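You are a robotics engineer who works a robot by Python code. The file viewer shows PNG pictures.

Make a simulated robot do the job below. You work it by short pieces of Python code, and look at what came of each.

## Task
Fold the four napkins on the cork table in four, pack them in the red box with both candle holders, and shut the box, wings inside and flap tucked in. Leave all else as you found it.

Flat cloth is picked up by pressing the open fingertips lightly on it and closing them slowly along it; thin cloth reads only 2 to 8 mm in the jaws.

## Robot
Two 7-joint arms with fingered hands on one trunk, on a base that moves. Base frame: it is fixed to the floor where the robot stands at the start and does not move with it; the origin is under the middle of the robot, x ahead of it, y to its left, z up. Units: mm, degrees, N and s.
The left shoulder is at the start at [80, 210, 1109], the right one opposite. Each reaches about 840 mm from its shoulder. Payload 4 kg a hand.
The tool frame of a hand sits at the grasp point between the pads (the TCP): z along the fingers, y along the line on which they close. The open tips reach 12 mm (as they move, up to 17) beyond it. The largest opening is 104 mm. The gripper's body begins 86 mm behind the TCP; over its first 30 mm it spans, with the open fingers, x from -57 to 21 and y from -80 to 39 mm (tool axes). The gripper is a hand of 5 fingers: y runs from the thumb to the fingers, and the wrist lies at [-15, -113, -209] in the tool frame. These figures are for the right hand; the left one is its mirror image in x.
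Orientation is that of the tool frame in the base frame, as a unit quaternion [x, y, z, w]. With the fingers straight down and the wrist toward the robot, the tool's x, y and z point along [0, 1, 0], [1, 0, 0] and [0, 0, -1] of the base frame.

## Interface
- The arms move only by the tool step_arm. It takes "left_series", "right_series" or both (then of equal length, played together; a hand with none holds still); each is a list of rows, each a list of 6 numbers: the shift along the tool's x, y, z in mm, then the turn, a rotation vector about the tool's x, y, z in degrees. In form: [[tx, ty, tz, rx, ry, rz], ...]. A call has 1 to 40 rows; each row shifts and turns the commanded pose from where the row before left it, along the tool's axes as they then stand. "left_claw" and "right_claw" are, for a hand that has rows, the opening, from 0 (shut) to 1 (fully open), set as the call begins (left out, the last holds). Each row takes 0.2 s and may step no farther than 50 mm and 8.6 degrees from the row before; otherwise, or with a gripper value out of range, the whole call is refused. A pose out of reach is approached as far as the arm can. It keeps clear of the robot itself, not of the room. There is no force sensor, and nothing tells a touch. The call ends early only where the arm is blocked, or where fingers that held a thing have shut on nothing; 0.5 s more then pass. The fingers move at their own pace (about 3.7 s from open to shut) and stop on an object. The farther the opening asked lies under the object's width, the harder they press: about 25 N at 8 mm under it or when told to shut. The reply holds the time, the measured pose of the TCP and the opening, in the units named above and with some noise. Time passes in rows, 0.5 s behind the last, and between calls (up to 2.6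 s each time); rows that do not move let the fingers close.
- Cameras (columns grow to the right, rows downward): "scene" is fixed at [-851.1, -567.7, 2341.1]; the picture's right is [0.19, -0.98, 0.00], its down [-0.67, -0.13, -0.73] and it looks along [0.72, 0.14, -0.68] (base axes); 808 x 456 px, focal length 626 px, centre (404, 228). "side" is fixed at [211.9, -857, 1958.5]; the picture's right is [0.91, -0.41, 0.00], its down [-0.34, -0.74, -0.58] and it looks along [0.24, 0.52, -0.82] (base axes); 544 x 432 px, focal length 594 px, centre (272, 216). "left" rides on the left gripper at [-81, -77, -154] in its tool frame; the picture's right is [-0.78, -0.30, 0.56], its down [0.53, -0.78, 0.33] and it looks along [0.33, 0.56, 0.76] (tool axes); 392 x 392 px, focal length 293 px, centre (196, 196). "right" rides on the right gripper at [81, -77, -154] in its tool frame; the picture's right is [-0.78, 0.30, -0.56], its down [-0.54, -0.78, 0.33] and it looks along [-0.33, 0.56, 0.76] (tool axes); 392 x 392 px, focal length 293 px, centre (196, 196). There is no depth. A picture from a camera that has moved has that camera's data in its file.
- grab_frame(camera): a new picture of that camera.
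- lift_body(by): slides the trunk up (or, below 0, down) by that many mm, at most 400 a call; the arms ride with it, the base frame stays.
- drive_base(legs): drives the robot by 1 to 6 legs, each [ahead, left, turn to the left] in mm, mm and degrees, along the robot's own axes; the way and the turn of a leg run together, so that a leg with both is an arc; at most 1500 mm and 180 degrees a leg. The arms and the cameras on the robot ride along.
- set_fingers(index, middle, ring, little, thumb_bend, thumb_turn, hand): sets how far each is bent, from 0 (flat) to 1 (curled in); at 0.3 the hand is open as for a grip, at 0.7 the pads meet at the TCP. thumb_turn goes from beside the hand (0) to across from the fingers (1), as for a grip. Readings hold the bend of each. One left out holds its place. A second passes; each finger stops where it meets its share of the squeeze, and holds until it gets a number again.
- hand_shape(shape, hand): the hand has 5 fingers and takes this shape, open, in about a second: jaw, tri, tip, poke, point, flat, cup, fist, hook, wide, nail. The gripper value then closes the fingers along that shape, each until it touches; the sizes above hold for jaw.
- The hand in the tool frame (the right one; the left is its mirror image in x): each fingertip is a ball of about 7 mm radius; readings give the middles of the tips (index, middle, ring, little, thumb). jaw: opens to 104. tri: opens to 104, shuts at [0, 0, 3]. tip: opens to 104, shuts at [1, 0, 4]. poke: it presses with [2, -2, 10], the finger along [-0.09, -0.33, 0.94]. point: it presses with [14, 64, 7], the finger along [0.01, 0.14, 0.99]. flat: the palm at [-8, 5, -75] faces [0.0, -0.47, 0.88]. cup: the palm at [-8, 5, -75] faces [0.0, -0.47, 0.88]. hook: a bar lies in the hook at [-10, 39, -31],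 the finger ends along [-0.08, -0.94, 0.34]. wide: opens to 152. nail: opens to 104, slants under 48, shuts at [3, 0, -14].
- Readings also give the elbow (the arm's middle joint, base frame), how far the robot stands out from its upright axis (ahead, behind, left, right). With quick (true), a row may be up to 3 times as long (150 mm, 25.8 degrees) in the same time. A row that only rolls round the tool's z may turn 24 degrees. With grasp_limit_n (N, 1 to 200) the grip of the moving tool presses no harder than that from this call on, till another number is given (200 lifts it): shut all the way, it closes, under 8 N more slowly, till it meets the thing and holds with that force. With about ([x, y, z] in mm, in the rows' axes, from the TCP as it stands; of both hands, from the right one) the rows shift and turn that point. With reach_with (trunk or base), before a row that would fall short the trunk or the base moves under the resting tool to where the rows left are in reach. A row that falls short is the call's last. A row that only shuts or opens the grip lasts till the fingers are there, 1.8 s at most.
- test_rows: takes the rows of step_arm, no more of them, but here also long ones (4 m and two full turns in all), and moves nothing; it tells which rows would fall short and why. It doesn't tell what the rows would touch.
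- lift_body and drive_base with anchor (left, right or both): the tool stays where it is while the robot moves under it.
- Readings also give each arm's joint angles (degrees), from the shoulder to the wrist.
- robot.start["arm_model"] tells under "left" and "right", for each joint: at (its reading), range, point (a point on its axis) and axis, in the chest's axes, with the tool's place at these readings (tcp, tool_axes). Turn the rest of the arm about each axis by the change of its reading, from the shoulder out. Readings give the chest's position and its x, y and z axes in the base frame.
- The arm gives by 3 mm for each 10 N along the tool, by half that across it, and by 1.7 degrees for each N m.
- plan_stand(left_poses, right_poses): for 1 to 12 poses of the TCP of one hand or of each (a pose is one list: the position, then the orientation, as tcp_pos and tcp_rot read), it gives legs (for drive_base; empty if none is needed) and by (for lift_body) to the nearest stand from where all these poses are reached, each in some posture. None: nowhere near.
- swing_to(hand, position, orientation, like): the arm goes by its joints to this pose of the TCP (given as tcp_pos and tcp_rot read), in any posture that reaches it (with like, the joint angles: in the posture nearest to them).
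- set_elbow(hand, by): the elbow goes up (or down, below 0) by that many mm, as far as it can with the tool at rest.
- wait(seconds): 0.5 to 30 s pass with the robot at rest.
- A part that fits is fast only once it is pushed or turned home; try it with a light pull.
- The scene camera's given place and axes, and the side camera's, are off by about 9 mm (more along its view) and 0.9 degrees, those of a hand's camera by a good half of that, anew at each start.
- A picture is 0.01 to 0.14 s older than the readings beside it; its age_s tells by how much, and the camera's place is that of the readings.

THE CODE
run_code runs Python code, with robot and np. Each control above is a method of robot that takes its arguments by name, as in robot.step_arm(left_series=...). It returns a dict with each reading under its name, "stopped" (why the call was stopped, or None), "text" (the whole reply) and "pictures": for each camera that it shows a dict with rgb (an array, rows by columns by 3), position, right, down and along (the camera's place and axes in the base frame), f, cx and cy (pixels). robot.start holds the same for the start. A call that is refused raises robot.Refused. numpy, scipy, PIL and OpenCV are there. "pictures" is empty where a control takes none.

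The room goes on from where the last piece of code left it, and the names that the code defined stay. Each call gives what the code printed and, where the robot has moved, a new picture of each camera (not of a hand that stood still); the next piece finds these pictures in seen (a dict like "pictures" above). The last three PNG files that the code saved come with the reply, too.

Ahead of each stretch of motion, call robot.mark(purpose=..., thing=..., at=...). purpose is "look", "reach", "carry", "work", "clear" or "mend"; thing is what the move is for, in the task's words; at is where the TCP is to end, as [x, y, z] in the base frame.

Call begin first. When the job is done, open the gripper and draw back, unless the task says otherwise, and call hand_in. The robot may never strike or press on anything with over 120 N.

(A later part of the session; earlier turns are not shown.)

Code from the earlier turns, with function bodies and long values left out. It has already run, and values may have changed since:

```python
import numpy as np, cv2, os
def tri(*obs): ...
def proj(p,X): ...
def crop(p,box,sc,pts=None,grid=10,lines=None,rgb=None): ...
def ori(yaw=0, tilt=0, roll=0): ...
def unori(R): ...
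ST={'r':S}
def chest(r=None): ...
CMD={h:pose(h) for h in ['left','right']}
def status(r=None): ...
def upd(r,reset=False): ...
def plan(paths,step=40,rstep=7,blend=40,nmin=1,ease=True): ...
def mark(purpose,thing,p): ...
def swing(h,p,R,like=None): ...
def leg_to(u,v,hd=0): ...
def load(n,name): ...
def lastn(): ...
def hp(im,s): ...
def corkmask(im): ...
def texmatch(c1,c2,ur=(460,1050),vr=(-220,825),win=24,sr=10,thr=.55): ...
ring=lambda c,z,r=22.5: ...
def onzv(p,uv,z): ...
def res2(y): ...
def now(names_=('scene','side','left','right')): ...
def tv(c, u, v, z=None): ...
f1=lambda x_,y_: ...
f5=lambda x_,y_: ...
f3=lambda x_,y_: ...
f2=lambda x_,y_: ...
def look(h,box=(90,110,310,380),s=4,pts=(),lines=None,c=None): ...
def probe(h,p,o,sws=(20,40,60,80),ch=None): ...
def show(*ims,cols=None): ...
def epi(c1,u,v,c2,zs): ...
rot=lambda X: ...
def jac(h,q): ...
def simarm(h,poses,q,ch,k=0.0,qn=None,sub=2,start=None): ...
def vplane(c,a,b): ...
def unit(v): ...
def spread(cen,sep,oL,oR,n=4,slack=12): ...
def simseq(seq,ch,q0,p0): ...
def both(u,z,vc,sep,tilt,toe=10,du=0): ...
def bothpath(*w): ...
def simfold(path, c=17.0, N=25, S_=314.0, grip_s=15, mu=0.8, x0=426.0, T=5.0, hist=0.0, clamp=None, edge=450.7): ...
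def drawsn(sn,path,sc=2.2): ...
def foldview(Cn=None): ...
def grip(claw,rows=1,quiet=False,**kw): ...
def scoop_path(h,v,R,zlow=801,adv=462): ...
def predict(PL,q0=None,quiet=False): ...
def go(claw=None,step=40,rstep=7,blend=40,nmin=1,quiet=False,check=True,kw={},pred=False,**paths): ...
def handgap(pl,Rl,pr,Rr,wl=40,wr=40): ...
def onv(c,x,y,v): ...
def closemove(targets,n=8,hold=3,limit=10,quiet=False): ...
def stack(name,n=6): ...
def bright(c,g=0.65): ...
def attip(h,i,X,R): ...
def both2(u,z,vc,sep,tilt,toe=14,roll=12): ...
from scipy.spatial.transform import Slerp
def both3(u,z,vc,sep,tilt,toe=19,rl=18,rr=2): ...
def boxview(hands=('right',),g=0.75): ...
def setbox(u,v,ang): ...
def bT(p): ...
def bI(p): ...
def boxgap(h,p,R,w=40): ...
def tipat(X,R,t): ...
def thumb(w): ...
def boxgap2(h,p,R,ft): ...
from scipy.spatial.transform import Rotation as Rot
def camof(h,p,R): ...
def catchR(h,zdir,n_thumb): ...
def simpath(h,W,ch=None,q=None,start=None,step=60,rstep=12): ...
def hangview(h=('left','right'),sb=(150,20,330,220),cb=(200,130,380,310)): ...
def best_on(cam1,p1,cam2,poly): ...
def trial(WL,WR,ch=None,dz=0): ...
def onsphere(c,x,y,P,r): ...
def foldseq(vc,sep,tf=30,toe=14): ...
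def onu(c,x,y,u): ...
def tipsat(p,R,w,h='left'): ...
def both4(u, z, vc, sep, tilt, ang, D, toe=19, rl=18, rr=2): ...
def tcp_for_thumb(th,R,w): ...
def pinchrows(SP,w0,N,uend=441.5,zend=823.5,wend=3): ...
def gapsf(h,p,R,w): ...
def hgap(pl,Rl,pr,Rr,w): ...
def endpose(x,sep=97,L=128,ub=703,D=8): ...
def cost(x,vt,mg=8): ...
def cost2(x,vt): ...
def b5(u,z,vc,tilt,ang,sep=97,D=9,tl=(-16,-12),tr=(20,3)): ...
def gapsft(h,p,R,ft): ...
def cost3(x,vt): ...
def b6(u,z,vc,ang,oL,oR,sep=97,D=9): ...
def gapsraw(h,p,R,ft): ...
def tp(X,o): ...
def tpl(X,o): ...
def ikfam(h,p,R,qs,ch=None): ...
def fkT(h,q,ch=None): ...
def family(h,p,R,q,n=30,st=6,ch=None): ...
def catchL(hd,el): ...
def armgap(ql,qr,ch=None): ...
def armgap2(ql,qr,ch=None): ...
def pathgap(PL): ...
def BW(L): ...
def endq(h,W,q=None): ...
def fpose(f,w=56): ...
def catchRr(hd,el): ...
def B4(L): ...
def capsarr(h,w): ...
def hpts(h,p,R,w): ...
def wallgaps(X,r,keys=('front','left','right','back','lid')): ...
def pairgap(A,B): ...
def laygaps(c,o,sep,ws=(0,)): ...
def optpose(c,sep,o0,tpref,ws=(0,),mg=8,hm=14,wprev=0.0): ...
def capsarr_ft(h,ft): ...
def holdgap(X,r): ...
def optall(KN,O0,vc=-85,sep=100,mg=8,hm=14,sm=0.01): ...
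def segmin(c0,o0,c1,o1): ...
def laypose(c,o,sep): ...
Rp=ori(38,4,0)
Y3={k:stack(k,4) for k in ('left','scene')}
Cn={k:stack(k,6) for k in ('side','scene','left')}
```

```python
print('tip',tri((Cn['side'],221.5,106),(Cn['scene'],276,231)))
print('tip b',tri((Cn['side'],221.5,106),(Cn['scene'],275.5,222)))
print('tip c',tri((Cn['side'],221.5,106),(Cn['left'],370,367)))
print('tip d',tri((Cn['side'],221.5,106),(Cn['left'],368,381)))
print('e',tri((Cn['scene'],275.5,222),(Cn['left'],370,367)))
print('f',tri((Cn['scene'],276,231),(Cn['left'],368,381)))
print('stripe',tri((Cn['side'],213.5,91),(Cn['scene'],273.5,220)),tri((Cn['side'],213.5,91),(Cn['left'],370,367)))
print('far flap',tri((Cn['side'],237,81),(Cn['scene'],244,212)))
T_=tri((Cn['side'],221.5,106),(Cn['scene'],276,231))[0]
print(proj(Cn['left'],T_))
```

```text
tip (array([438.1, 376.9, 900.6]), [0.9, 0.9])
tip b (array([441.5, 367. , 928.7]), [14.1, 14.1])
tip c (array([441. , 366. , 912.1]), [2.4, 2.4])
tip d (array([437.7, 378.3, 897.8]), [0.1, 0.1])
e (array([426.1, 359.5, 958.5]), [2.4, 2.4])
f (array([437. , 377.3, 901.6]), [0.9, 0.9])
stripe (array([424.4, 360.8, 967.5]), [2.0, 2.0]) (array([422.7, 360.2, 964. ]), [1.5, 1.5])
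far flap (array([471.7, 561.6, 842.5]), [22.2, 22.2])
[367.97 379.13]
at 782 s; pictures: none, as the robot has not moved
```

```python
for s in [(259.5,222),(263,222),(266,222),(270,225)]:
    print(s,[ (q,tri((Cn['side'],*q),(Cn['scene'],*s))) for q in [(226,82),(225,92)]])
for s in [(256,206),(261,212),(266,216)]:
    print(s,[ (q,tri((Cn['side'],*q),(Cn['scene'],*s))) for q in [(204,60),(204,75),(207,83)]])
```

```text
(259.5, 222) [((226, 82), (array([445.5, 465.2, 893.7]), [2.7, 2.7])), ((225, 92), (array([444. , 456.7, 884.4]), [10.0, 10.0]))]
(263, 222) [((226, 82), (array([446.4, 448.8, 904.9]), [5.5, 5.5])), ((225, 92), (array([445. , 440.7, 895.4]), [7.1, 7.1]))]
(266, 222) [((226, 82), (array([447.1, 434.9, 914.5]), [7.8, 7.8])), ((225, 92), (array([445.8, 427.2, 904.8]), [4.6, 4.6]))]
(270, 225) [((226, 82), (array([446.6, 419.8, 918.3]), [15.4, 15.4])), ((225, 92), (array([445.5, 413.1, 907.7]), [3.1, 3.1]))]
(256, 206) [((204, 60), (array([ 404. ,  408.3, 1019.5]), [1.0, 1.0])), ((204, 75), (array([ 404.4,  400. , 1003.7]), [18.1, 18.1])), ((207, 83), (array([410.3, 402.3, 988.5]), [27.0, 27.0]))]
(261, 212) [((204, 60), (array([ 402.9,  393.3, 1016.7]), [11.0, 11.0])), ((204, 75), (array([403.8, 386.9, 999.2]), [5.9, 5.9])), ((207, 83), (array([409.9, 390.2, 983. ]), [14.7, 14.7]))]
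(266, 216) [((204, 60), (array([ 402.5,  375.7, 1020. ]), [20.1, 20.1])), ((204, 75), (array([ 403.8,  370.7, 1001.3]), [3.4, 3.4])), ((207, 83), (array([410.1, 374.5, 984.5]), [5.2, 5.2]))]
at 782 s; pictures: none, as the robot has not moved
```

```python
G=np.array([437.5,387,920.])
for hd,el in [(72,0),(60,0),(60,10),(70,-10),(50,5)]:
    Rc=catchRr(hd,el);pre=G-Rc.apply([0,0,70])
    Rm=Slerp([0,1],Rot.concatenate([CMD['right'][1],Rc]))(0.6)
    PL=plan(dict(right=[((405,200,965),Rm),(pre,Rc),(G,Rc)]));print(hd,el,np.round(unori(Rc)));predict(PL)
```

```text
solution.py:74: UserWarning: Gimbal lock detected. Setting third angle to zero since it is not possible to uniquely determine all angles.
72 0 [-18.  -0.  90.]
 pred right q [ -9  -2 -14  89 102 -12 -13] elb [-12. 105. 899.] counter gap 683 table/box gap 348 margins [ 97  55 126  11  62  35 156] max j6 -12 min j2 -11
60 0 [-30.  -0.  90.]
 pred right q [ 50 -14 -69  91 135  -5 -58] elb [-49. 163. 908.] counter gap 645 table/box gap 351 margins [ 57  48  78  11  29  36 114] max j6 -5 min j2 -18
60 10 [-30.  -0.  80.]
 pred right q [ 49 -12 -72  97  -9 -11  82] elb [-43. 154. 906.] counter gap 654 table/box gap 352 margins [ 58  50  75  11 122  36  90] max j6 -11 min j2 -16
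70 -10 [ 160. -180.   80.]
 pred right q [  4  -1 -29  82 157 -19 -61] elb [ -9. 107. 899.] counter gap 682 table/box gap 349 margins [ 97  53 118  11   7  35 111] max j6 -19 min j2 -13
50 5 [-40.  -0.  85.]
 pred right q [ 59 -28 -73  93  15   3  45] elb [-77. 232. 937.] counter gap 577 table/box gap 354 margins [ 48  38  74  11 122  37 124] max j6 3 min j2 -28
at 782 s; pictures: none, as the robot has not moved
```

```python
import warnings;warnings.filterwarnings('ignore')
q0={h:np.array(ST['r'][h+'_joint angles']) for h in ('left','right')};p0=dict(CMD)
for hd,el,mid in [(72,0,(420,200,985)),(80,0,(420,200,985)),(78,8,(420,200,985)),(72,12,(420,200,985)),(85,0,(420,200,985))]:
    Rc=catchRr(hd,el);pre=G-Rc.apply([0,0,70])
    Rm=Slerp([0,1],Rot.concatenate([CMD['right'][1],Rc]))(0.6);Rl=ori(8,30,10);Rm2=Slerp([0,1],Rot.concatenate([Rc,Rl]))(0.45)
    print(hd,el)
    simseq([('catch',dict(right=[(mid,Rm),(pre,Rc),(G,Rc)])),('lift',dict(right=[((430,330,1040),Rm2),((412,290,1168),Rl)]))],chest(),q0,p0)
```

```text
72 0
catch    right q [-12  -2 -11  89 102 -12 -13] elb [-11 105 899] minz 897 maxv 123 marg [ 95  56 126  11  62  35 156] j6max -12 j2min -10
lift     right q [ -11   52  -18  124   -4 -109   27] elb [237 153 997] minz 897 maxv 153 marg [ 95  64 129  20  82   6 125] j6max -13 j2min -2
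80 0
catch    right q [-14   1  -4  87  95 -26  -6] elb [  3 110 898] minz 897 maxv 122 marg [ 93  62 126  11  69  34 156] j6max -26 j2min -4
lift     right q [ -14   51  -16  124   -6 -109   25] elb [233 162 995] minz 897 maxv 162 marg [ 93  67 131  21  79   6 132] j6max -26 j2min 1
78 8
catch    right q [-15   1  -4  93  66 -24  18] elb [  1 109 898] minz 897 maxv 121 marg [ 92  61 126  11  93  34 154] j6max -24 j2min -5
lift     right q [ -14   51  -15  124   -6 -109   24] elb [232 165 994] minz 897 maxv 165 marg [ 93  67 132  21 106   6 129] j6max -26 j2min 1
72 12
catch    right q [-13  -1 -10  97  35 -19  47] elb [ -6 106 898] minz 897 maxv 122 marg [ 94  58 126  11 111  35 125] j6max -19 j2min -8
lift     right q [ -12   52  -18  124   -5 -109   27] elb [236 155 997] minz 897 maxv 155 marg [ 94  65 129  21 135   6 119] j6max -23 j2min -1
85 0
catch    right q [-15   3   0  84  94 -34  -4] elb [ 15 115 897] minz 897 maxv 121 marg [ 92  66 126  11  70  34 156] j6max -34 j2min -0
lift     right q [ -14   51  -15  124   -7 -109   24] elb [232 165 994] minz 897 maxv 165 marg [ 93  69 132  21  78   6 136] j6max -34 j2min 3
at 782 s; pictures: none, as the robot has not moved
```

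```python
Rc=catchRr(78,2);pre=G-Rc.apply([0,0,75])
Rm=Slerp([0,1],Rot.concatenate([CMD['right'][1],Rc]))(0.6)
mark('reach','yellow napkin',G)
go(right=[((415,200,985),Rm),(pre,Rc)],claw={'right':0.38},pred=True)
Cn={k:stack(k,6) for k in ('side','scene','left','right')}
T=tipsat(G,Rc,40,'right')
show(crop(Cn['side'],(175,30,255,155),7),crop(Cn['scene'],(230,160,320,270),8),crop(bright(Cn['right'],.8),(40,60,330,350),3,pts=list(T)+[np.array([438,377,900.])]),cols=3)
```

```text
pred right q [ -7  -6   2  94  89 -37  -1] elb [-32. 110. 901.] counter gap 686 table/box gap 344 margins [ 97  60 126  11  75  34 156] max j6 -37 min j2 -6
t=784.8 stopped=None base [-61. 323.] hd 0.0 chest z 1198
  left [ 424.3  389.2 1178.1] [-1.5 26.   0.2] w 0.0 err [-0.1  0.5 -0.1] elb [ 291.  613. 1105.] q [  13   75  -46  118   20 -116   50]
  right [421.3 314.5 922.5] [-20.   -7.9  88. ] w 39.1 err [-0.6  0.9 -0.1] elb [-35. 108. 901.] q [ -6  -6   1  95  89 -36   0]
scaled 0.926
at 785 s; pictures: scene, right, side, v298.png
```

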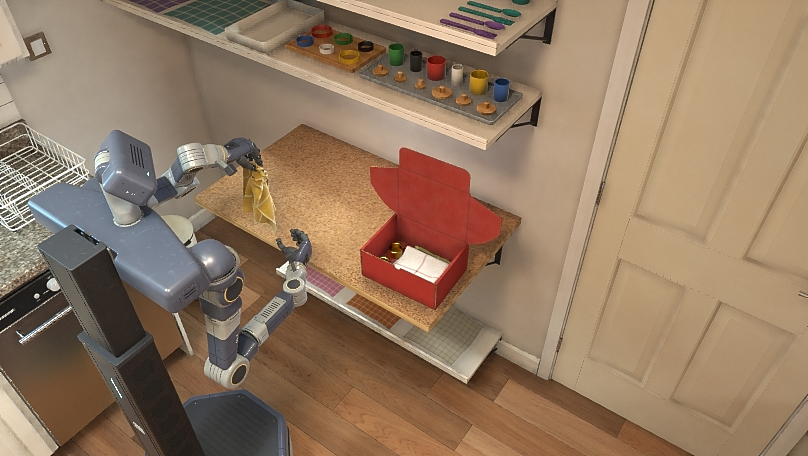

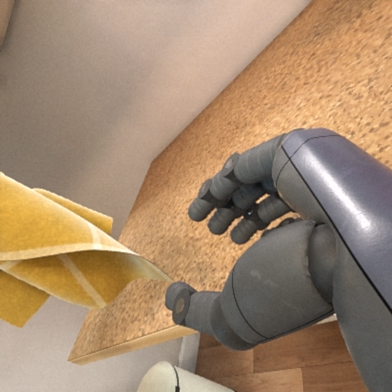

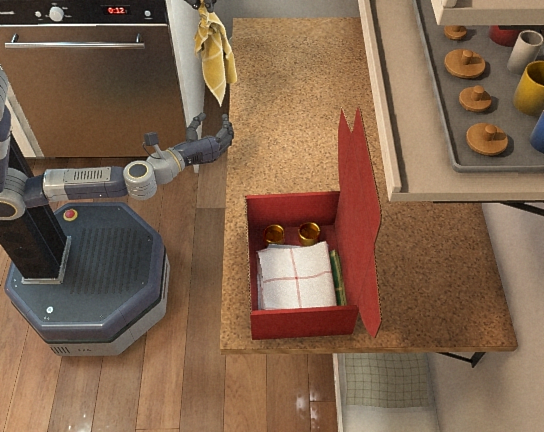

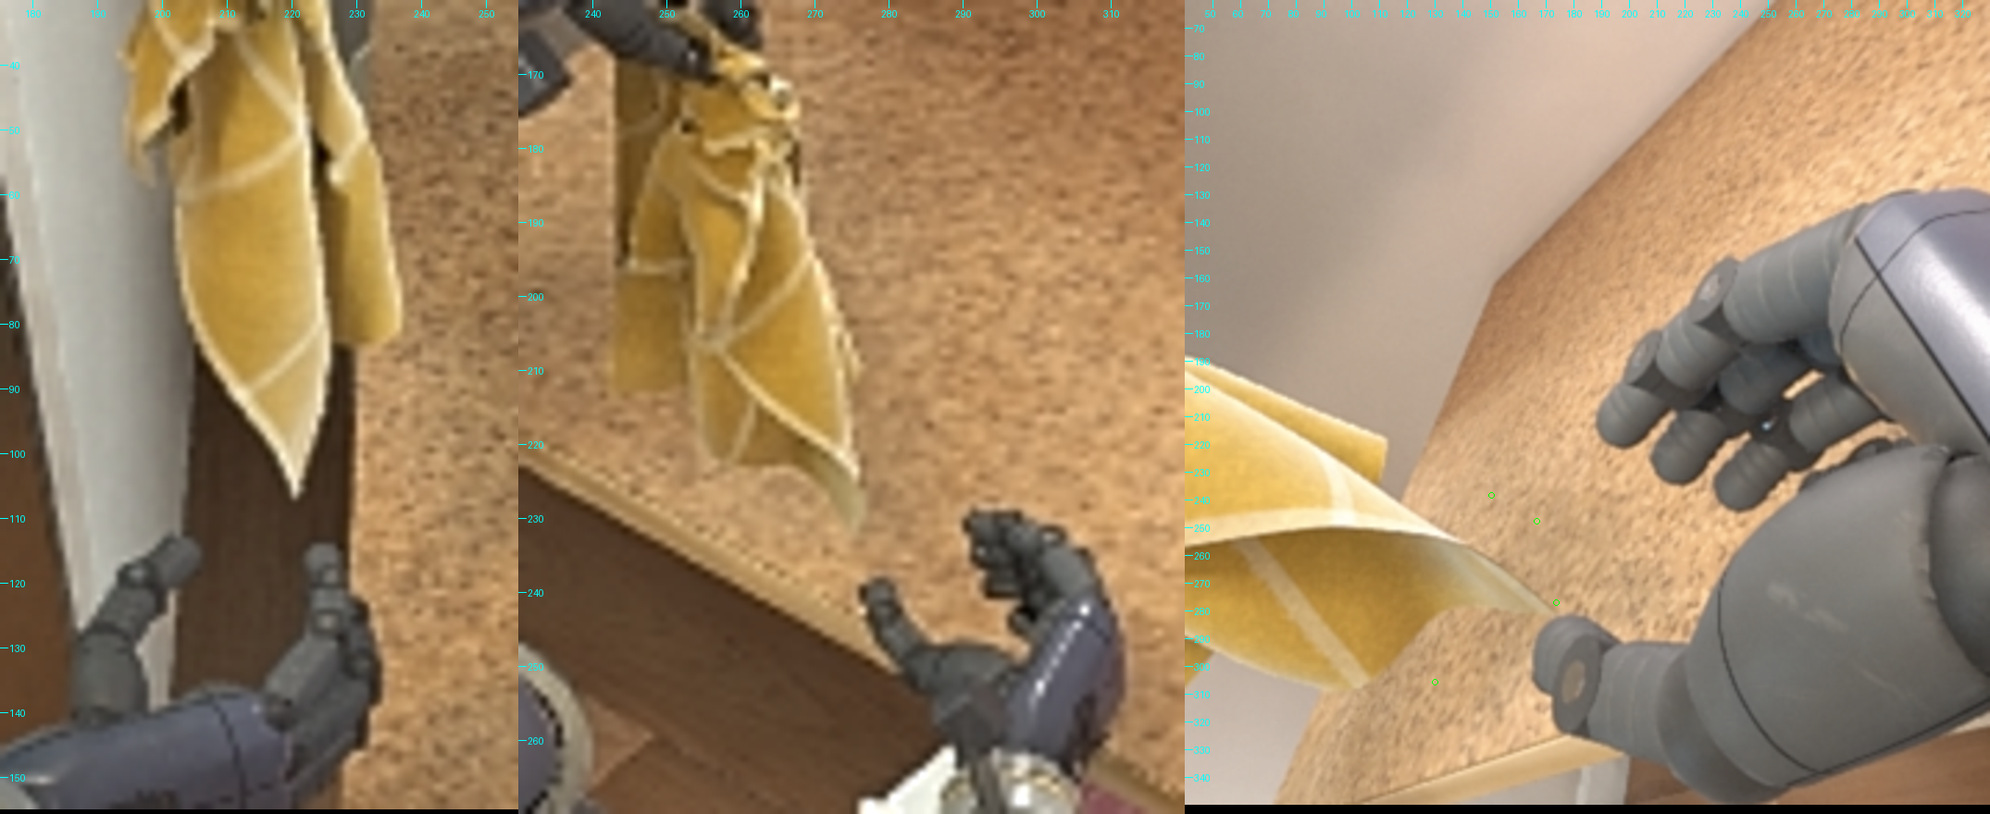

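```python
T_=tri((Cn['side'],220.5,106.5),(Cn['scene'],275.5,232));print('tip',T_,proj(Cn['right'],T_[0]))
print('tip r',tri((Cn['side'],220.5,106.5),(Cn['right'],175,282)))
print('hem stripe',tri((Cn['side'],213,90.5),(Cn['right'],97,249),(Cn['scene'],273.5,220)))
for s in [(266,222.5),(268,223.5),(270,225.5),(272,228)]:
    print(s,[(q,tri((Cn['right'],*q),(Cn['scene'],*s))) for q in [(125,284),(135,279),(150,279)]])
for q in [(125,253),(140,256),(155,267)]:
    print(q,[(s,tri((Cn['right'],*q),(Cn['side'],*s))) for s in [(216,96),(218,100),(219.3,103)]])
show(crop(bright(Cn['right'],.9),(70,210,210,330),9))
```

```text
tip (array([435.4, 377.2, 898.2]), [0.7, 0.7]) [174.77 281.26]
tip r (array([435.1, 377.3, 897.5]), [0.2, 0.2])
hem stripe (array([422.6, 361.7, 968.1]), [1.9, 2.4, 2.2])
(266, 222.5) [((125, 284), (array([434. , 415.7, 922.3]), [0.5, 0.5])), ((135, 279), (array([445.2, 426.5, 910.3]), [1.9, 1.9])), ((150, 279), (array([463.6, 449.1, 885.2]), [2.7, 2.7]))]
(268, 223.5) [((125, 284), (array([428.7, 401.5, 928. ]), [1.9, 1.9])), ((135, 279), (array([439.2, 411.8, 916.6]), [0.3, 0.3])), ((150, 279), (array([456.5, 432.9, 893.1]), [1.0, 1.0]))]
(270, 225.5) [((125, 284), (array([420. , 382.8, 935.2]), [2.3, 2.3])), ((135, 279), (array([429.6, 392.1, 924.8]), [0.2, 0.2])), ((150, 279), (array([445.2, 411. , 903.5]), [0.4, 0.4]))]
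(272, 228) [((125, 284), (array([409.9, 362.1, 943. ]), [2.0, 2.0])), ((135, 279), (array([418.3, 370.2, 933.8]), [0.2, 0.2])), ((150, 279), (array([432. , 386.8, 914.9]), [0.3, 0.3]))]
(125, 253) [((216, 96), (array([428. , 361.5, 949.2]), [1.2, 1.2])), ((218, 100), (array([429.7, 356.7, 946.6]), [6.4, 6.4])), ((219.3, 103), (array([430.6, 352.6, 945. ]), [10.2, 10.2]))]
(140, 256) [((216, 96), (array([429.6, 364.7, 940.9]), [3.3, 3.3])), ((218, 100), (array([431.6, 360.6, 937.9]), [2.0, 2.0])), ((219.3, 103), (array([432.7, 357. , 936. ]), [5.8, 5.8]))]
(155, 267) [((216, 96), (array([430. , 373.7, 927.1]), [7.4, 7.4])), ((218, 100), (array([432.2, 370.3, 923.6]), [2.0, 2.0])), ((219.3, 103), (array([433.5, 367.1, 921.4]), [1.9, 1.9]))]
at 785 s; pictures: v299.png
```

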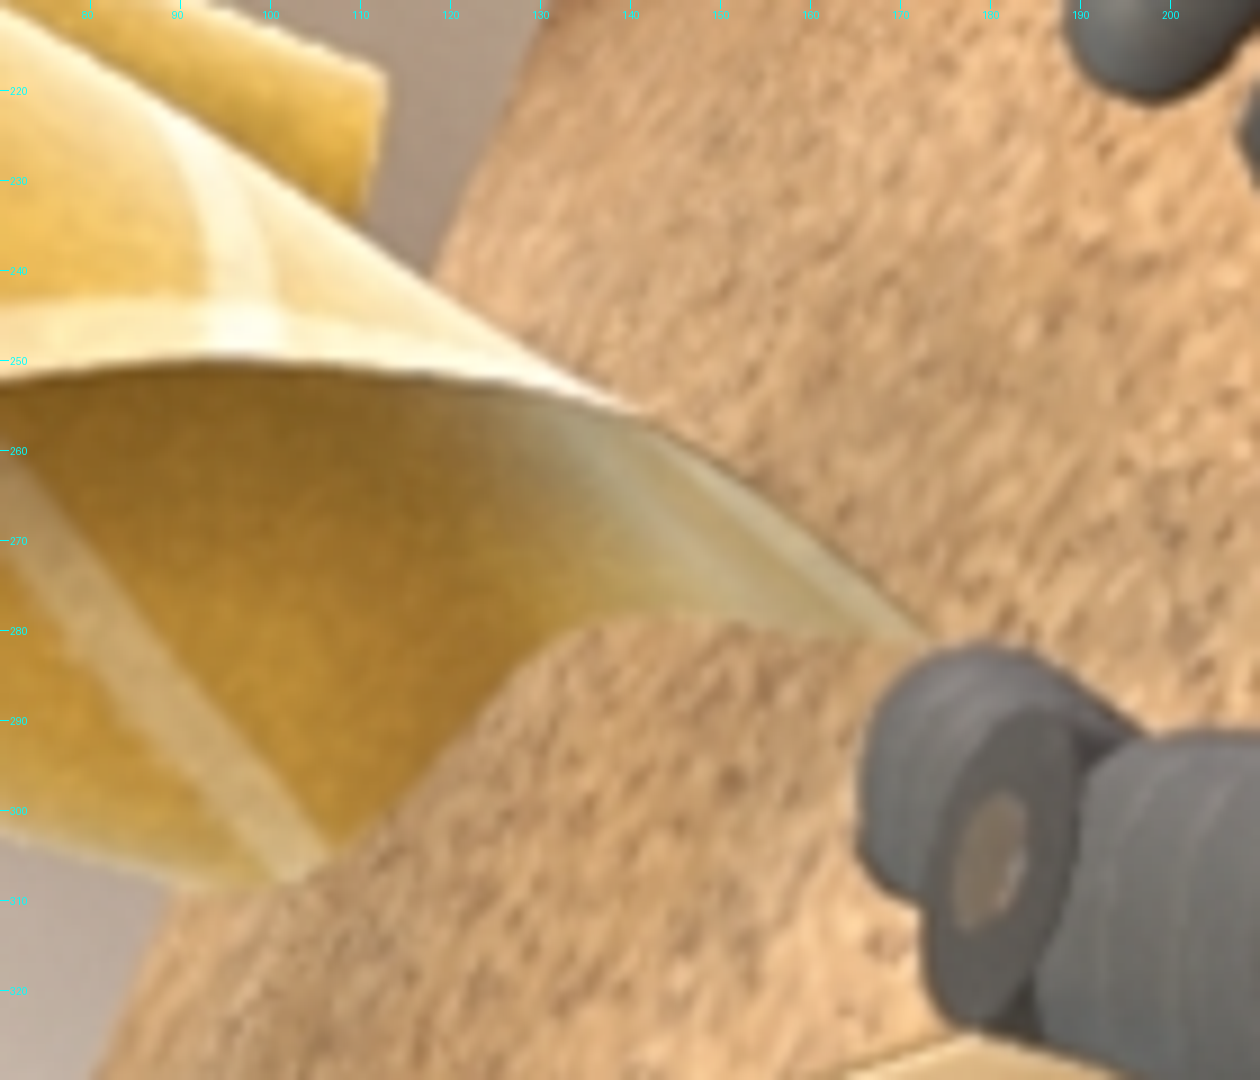

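```python
G=np.array([436,384,920.]);Rc=catchRr(80,0)
go(right=[(G-Rc.apply([0,0,30]),Rc),(G,Rc)],step=[18,12],blend=10)
Cn={k:stack(k,4) for k in ('side','scene','right')}
show(crop(Cn['side'],(175,30,255,155),7),crop(Cn['scene'],(230,160,320,270),8),crop(bright(Cn['right'],.8),(80,120,320,360),3.6),cols=3)
```

```text
t=786.7 stopped=None base [-61. 323.] hd 0.0 chest z 1198
  left [ 424.3  389.3 1178.2] [-1.5 26.   0.2] w 0.0 err [-0.2  0.6  0. ] elb [ 291.  613. 1105.] q [  13   75  -46  118   20 -116   50]
  right [435.6 385.2 919.9] [51.8 61.9 89.9] w 39.1 err [-0.4  1.2 -0.1] elb [ -1. 108. 898.] q [-12   0  -6  88  95 -25  -6]
scaled 0.928
at 787 s; pictures: scene, right, side, v300.png
```

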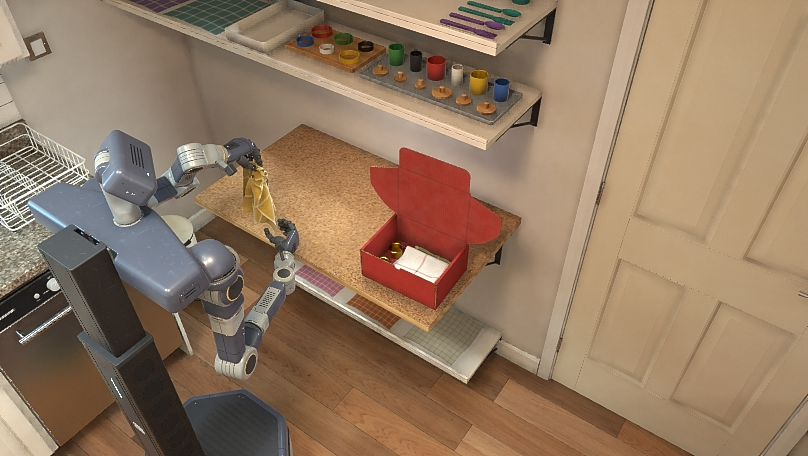

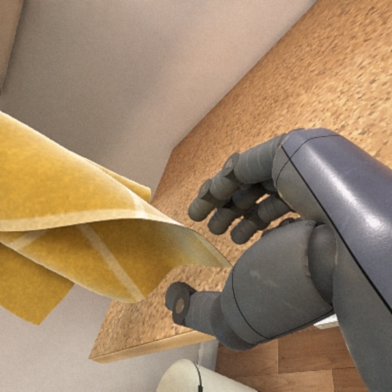

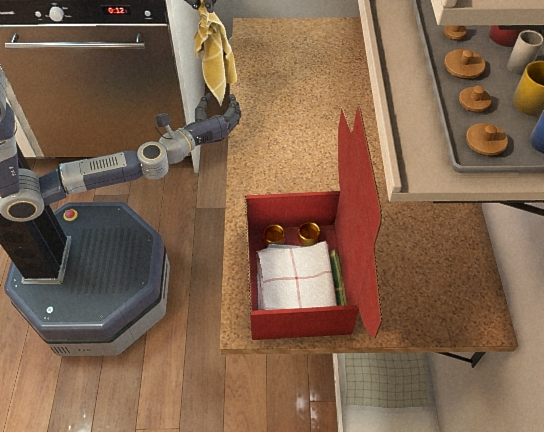

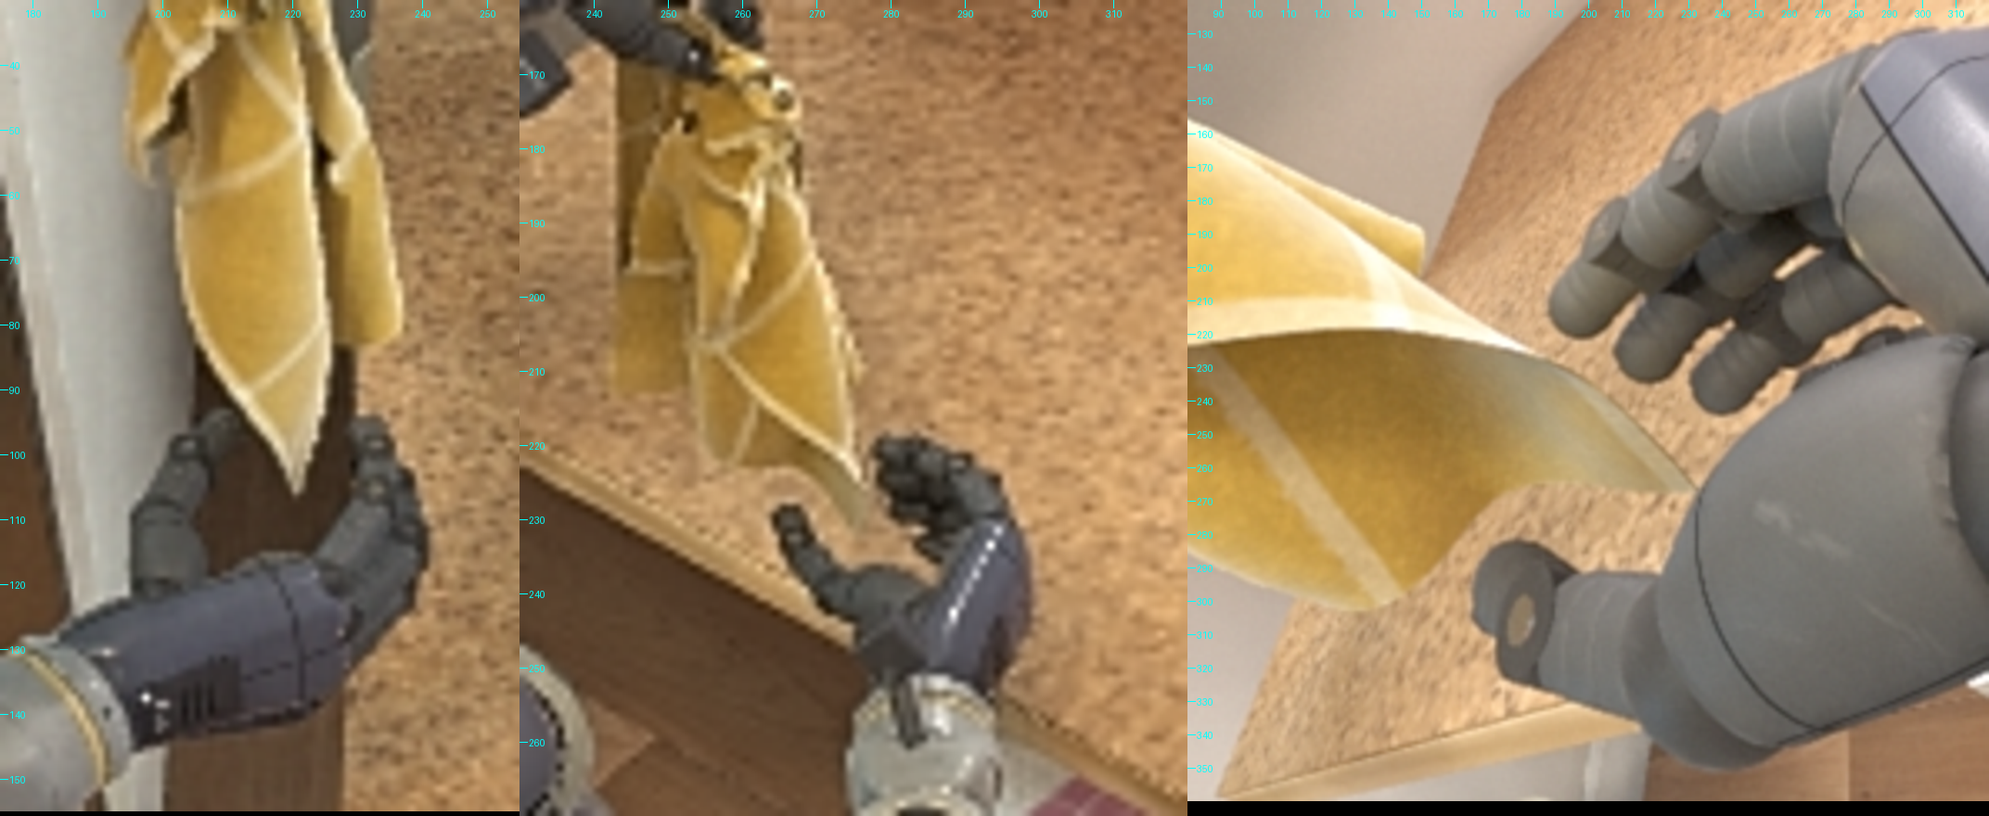

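```python
closemove({'right':(G+[0,1,0],Rc)},n=7,hold=3,limit=10)
Cn={k:stack(k,4) for k in ('side','scene','right')}
show(crop(Cn['side'],(175,30,255,155),7),crop(Cn['scene'],(230,160,320,270),8),crop(bright(Cn['right'],.8),(80,120,320,360),3.6),cols=3)
```

```text
t=790.8 stopped=None base [-61. 323.] hd 0.0 chest z 1198
  left [ 424.4  389.3 1178.1] [-1.5 26.   0.2] w 0.0 err [-0.1  0.6 -0.1] elb [ 291.  613. 1105.] q [  13   75  -46  118   20 -116   50]
  right [435.7 385.1 919.9] [51.8 61.9 89.9] w 0.0 err [-0.3  0.1 -0.1] elb [ -1. 108. 898.] q [-12   0  -6  88  95 -25  -6]
scaled 0.928
at 791 s; pictures: scene, right, side, v301.png
```

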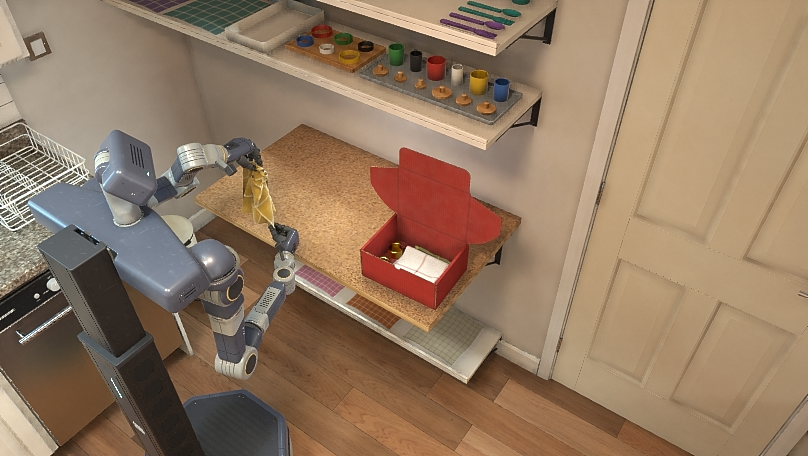

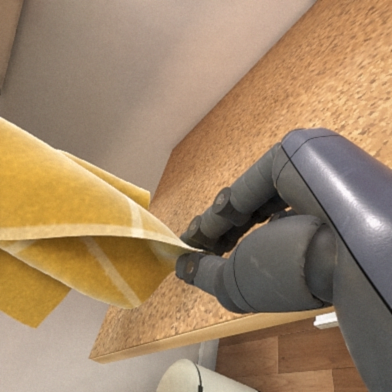

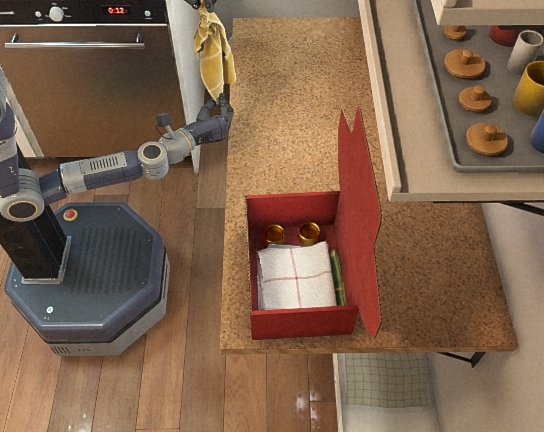

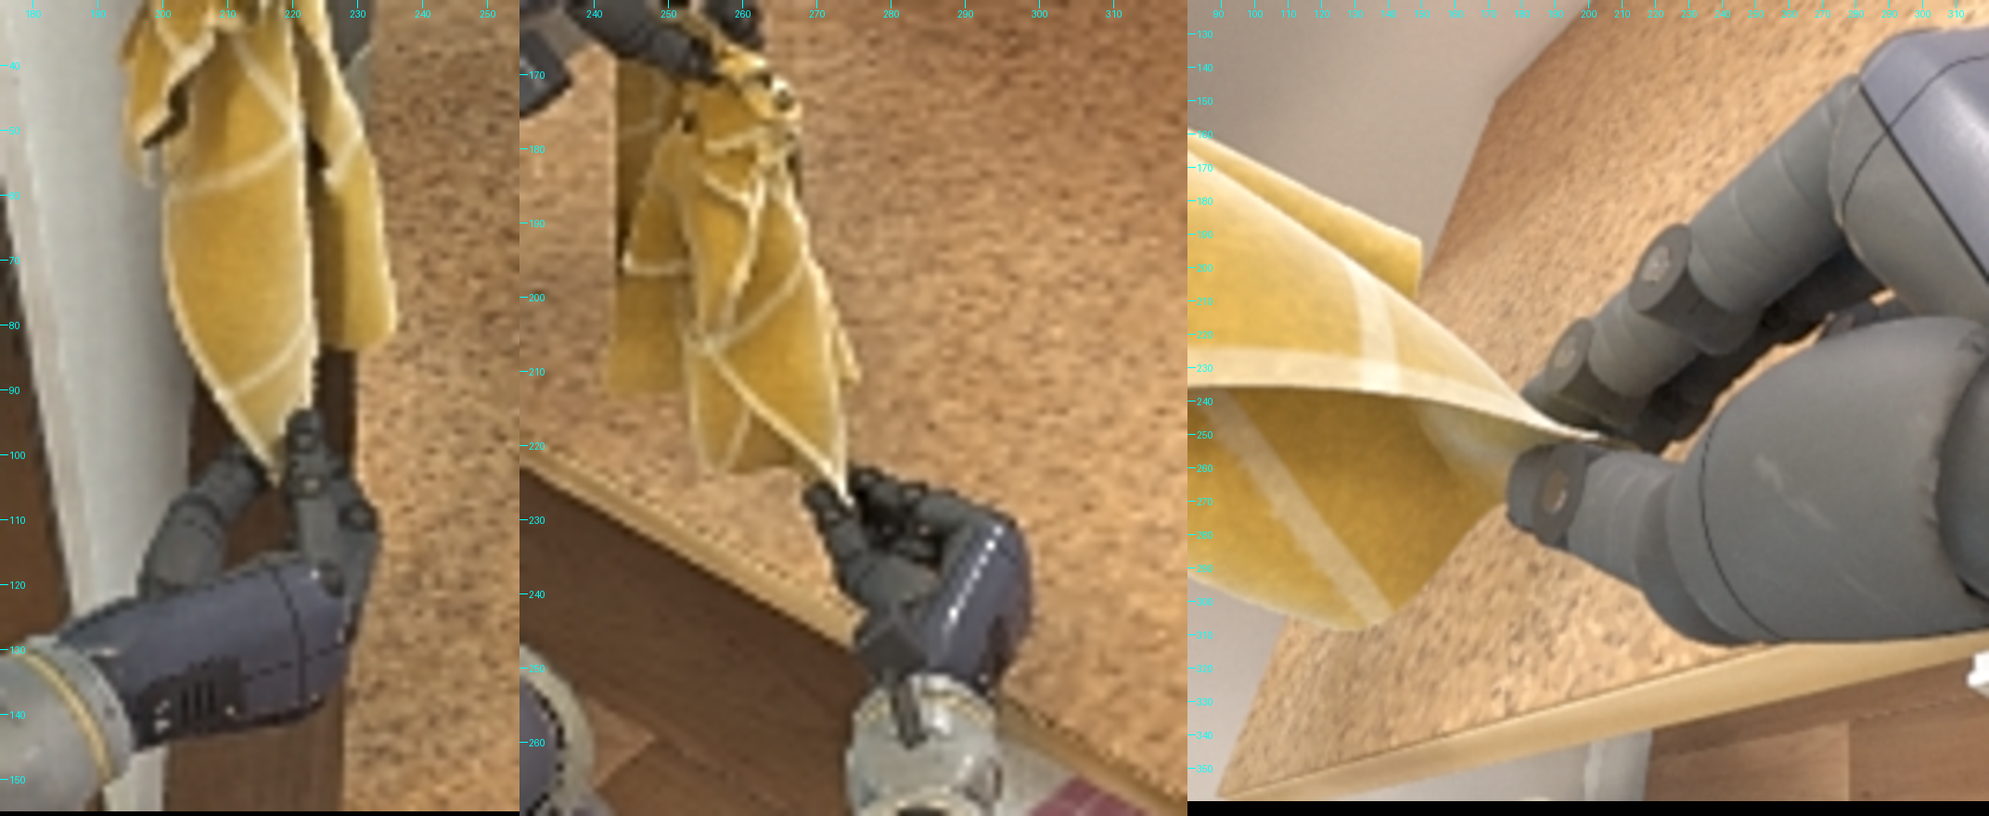

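```python
Rl=ori(5,30,0);sl=Slerp([0,1],Rot.concatenate([Rc,Rl]))
WR=[((430,325,985),sl(0.3)),((420,292,1075),sl(0.68)),((412,290,1168),Rl)]
WL=[((426,445,1155),ori(-4,28,-5)),((428,490,1110),ori(-6,28,-10)),((432,495,1060),ori(-8,26,-15))]
PL=plan(dict(left=WL,right=WR));predict(PL);pathgap(PL)
print([round(np.linalg.norm(a[0]-b[0])) for a,b in zip(PL['left'],PL['right'])])
```

```text
pred left q [ 48  33 -45 127  31 -81  24] elb [107. 659. 938.] counter gap 140 table/box gap 235 margins [ 59  50 101  18 133   1 123] max j6 -81 min j2 33
 pred right q [ -16   54  -21  122  -16 -112   20] elb [ 240.  174. 1005.] counter gap 642 table/box gap 208 margins [ 91  66 126  20  78   3 137] max j6 -27 min j2 -0
[230, 208, 186, 168, 151, 135, 120, 109, 99, 91, 85, 80, 80, 83, 85] worst pair (9, 9)
[249, 234, 219, 209, 200, 194, 190, 189, 191, 194, 199, 205, 215, 227, 233]
at 791 s; pictures: none, as the robot has not moved
```

```python
mark('carry','yellow napkin',(412,290,1168))
go(left=WL,right=WR,quiet=True)
mark('clear','yellow napkin',(470,570,1000))
RcL=catchL(-35,28);print(np.round(unori(RcL)))
Rm=Slerp([0,1],Rot.concatenate([CMD['left'][1],RcL]))
go(left=[((434,498,1052),Rm(0.06)),((440,530,1040),Rm(0.4)),((450,560,1010),Rm(0.75))],claw={'left':0.38},step=[2,22,30],blend=3,pred=True)
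Cn=hangview()
```

```text
[ 55.   0. -62.]
 pred left q [ 51   6 -37 124  17 -61  48] elb [ 16. 555. 897.] counter gap 157 table/box gap 290 margins [ 56  72 103  20 134  34 124] max j6 -61 min j2 6
t=798.1 stopped=None base [-61. 323.] hd 0.0 chest z 1198
  left [ 449.3  559.5 1009.3] [ 30.7  16.2 -52.6] w 39.7 err [-0.7 -0.5 -0.7] elb [ 14. 550. 898.] q [ 52   5 -37 125  18 -61  47]
  right [ 411.6  290.4 1167.1] [ 5.1 30.2 -0. ] w 0.0 err [-0.4  0.4 -0.9] elb [ 238.  174. 1004.] q [ -17   54  -21  122  -16 -112   20]
at 798 s; pictures: scene, right, left, side, v302.png
```

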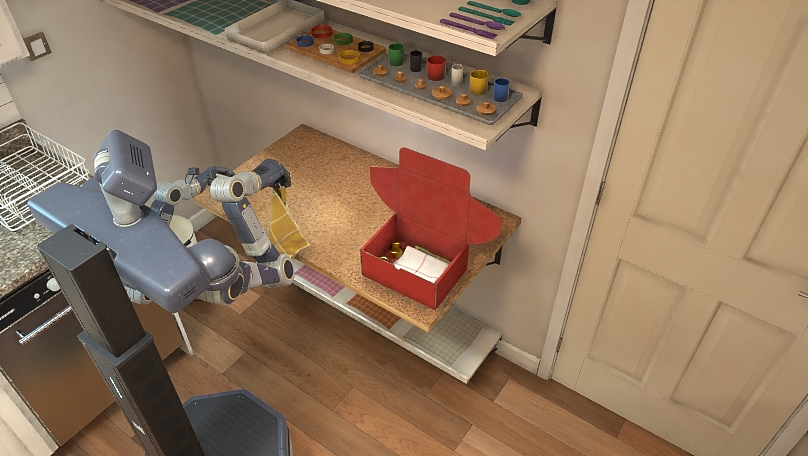

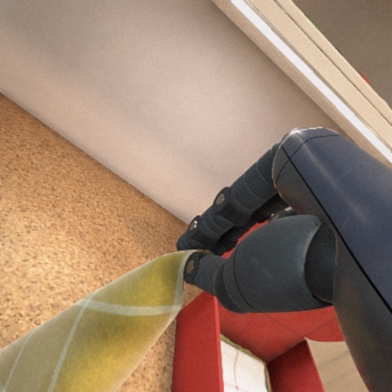

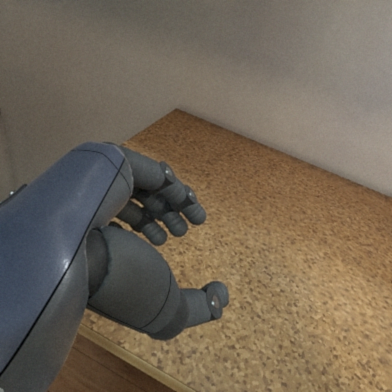

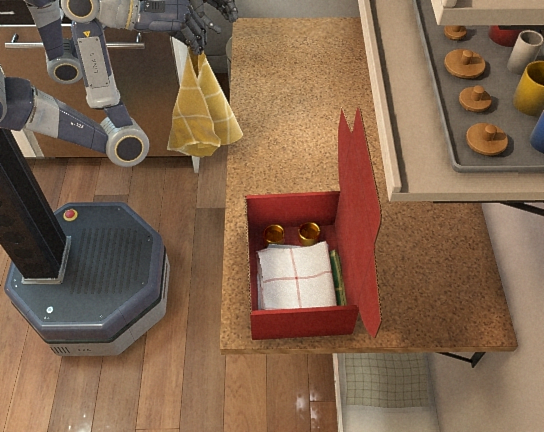

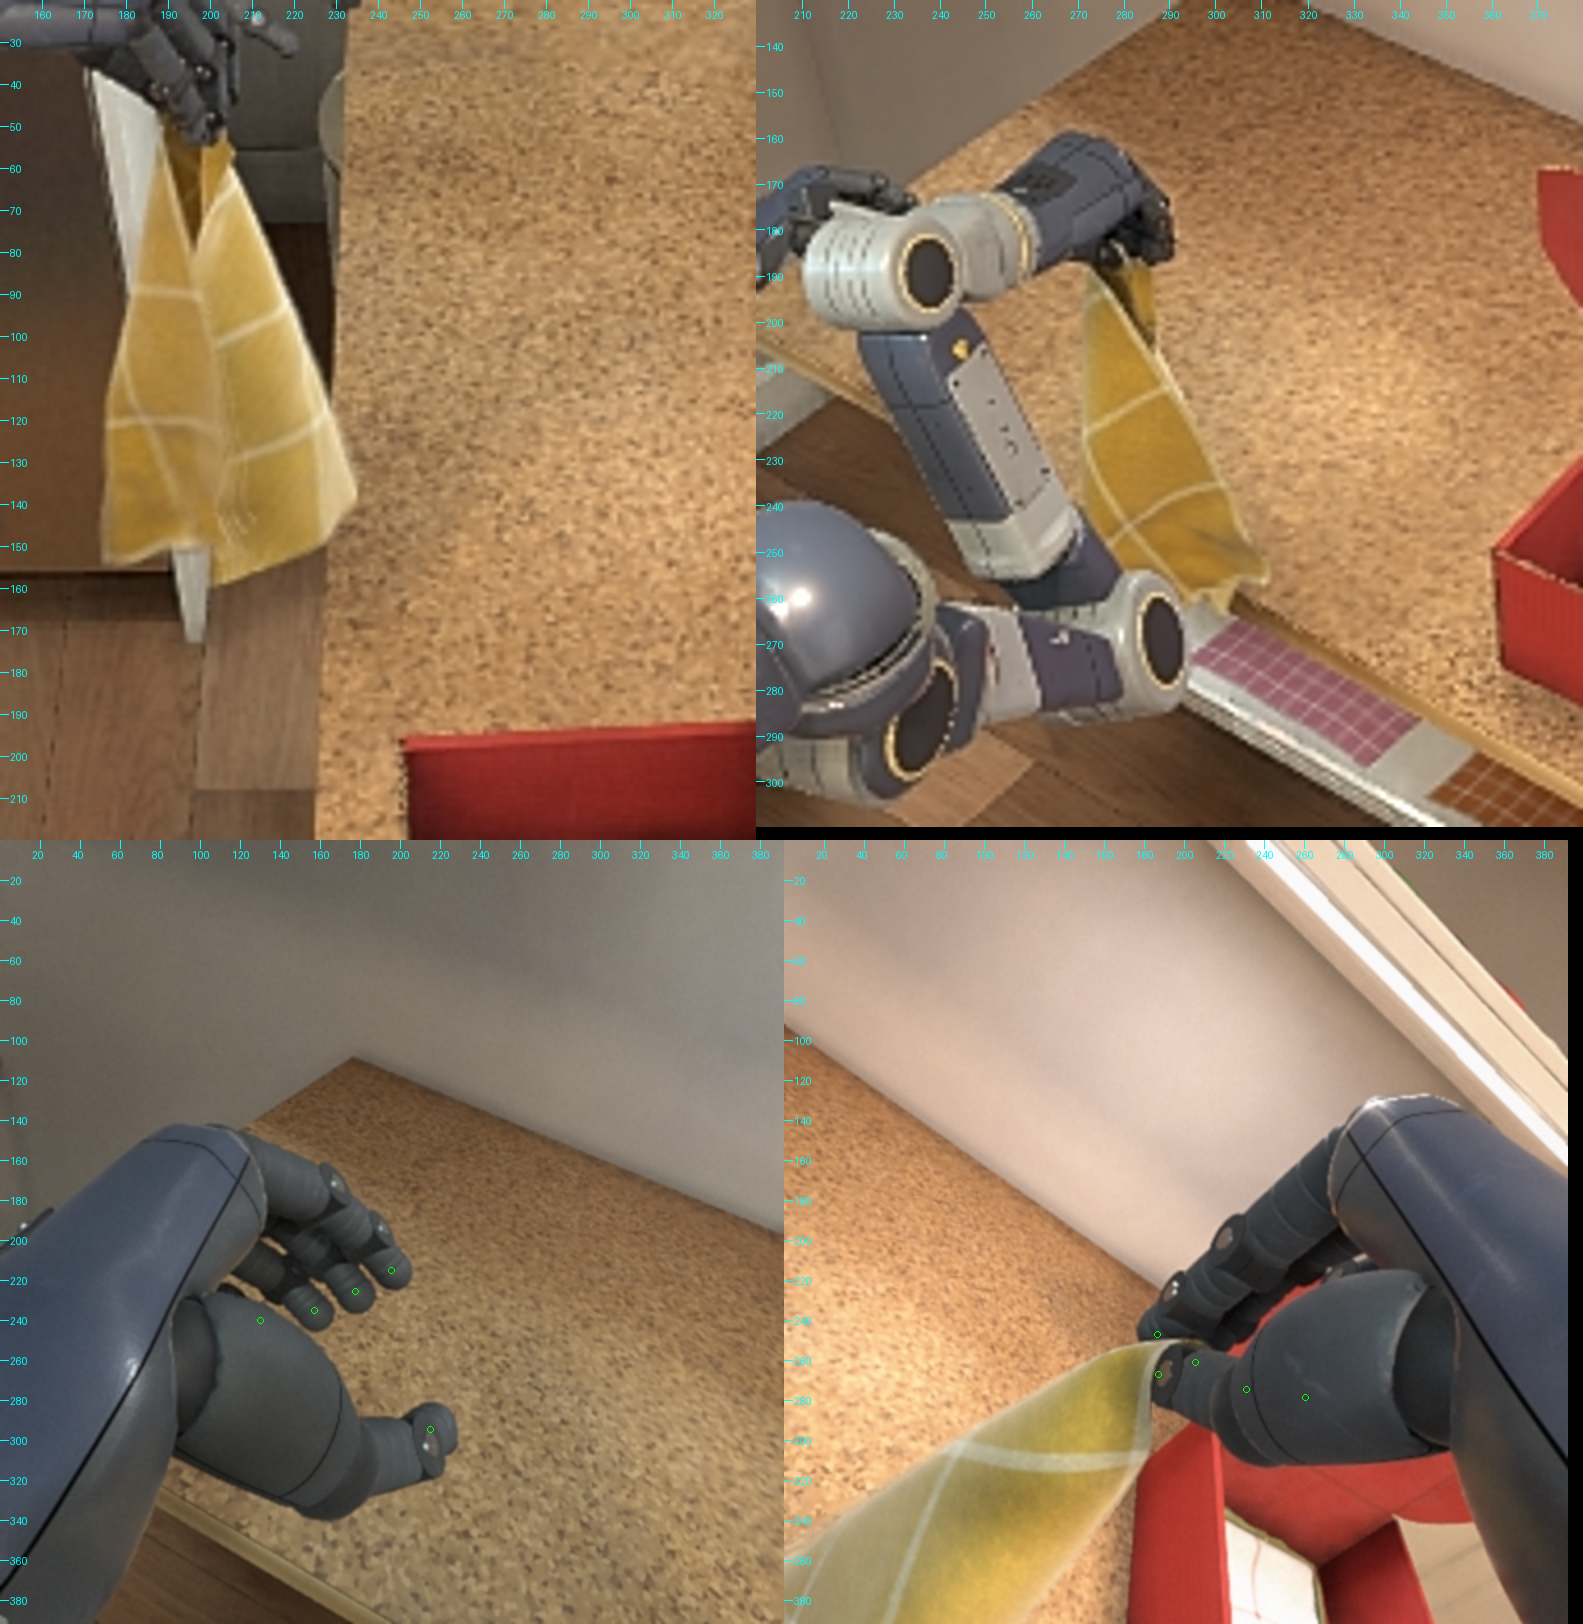

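```python
Cn={k:stack(k,6) for k in ('side','scene','right')}
show(crop(Cn['side'],(150,30,260,190),5.6),crop(Cn['scene'],(245,160,335,290),7),crop(bright(Cn['right'],.8),(0,170,260,392),2.8),cols=3)
```

```text
at 802 s; pictures: v303.png
```

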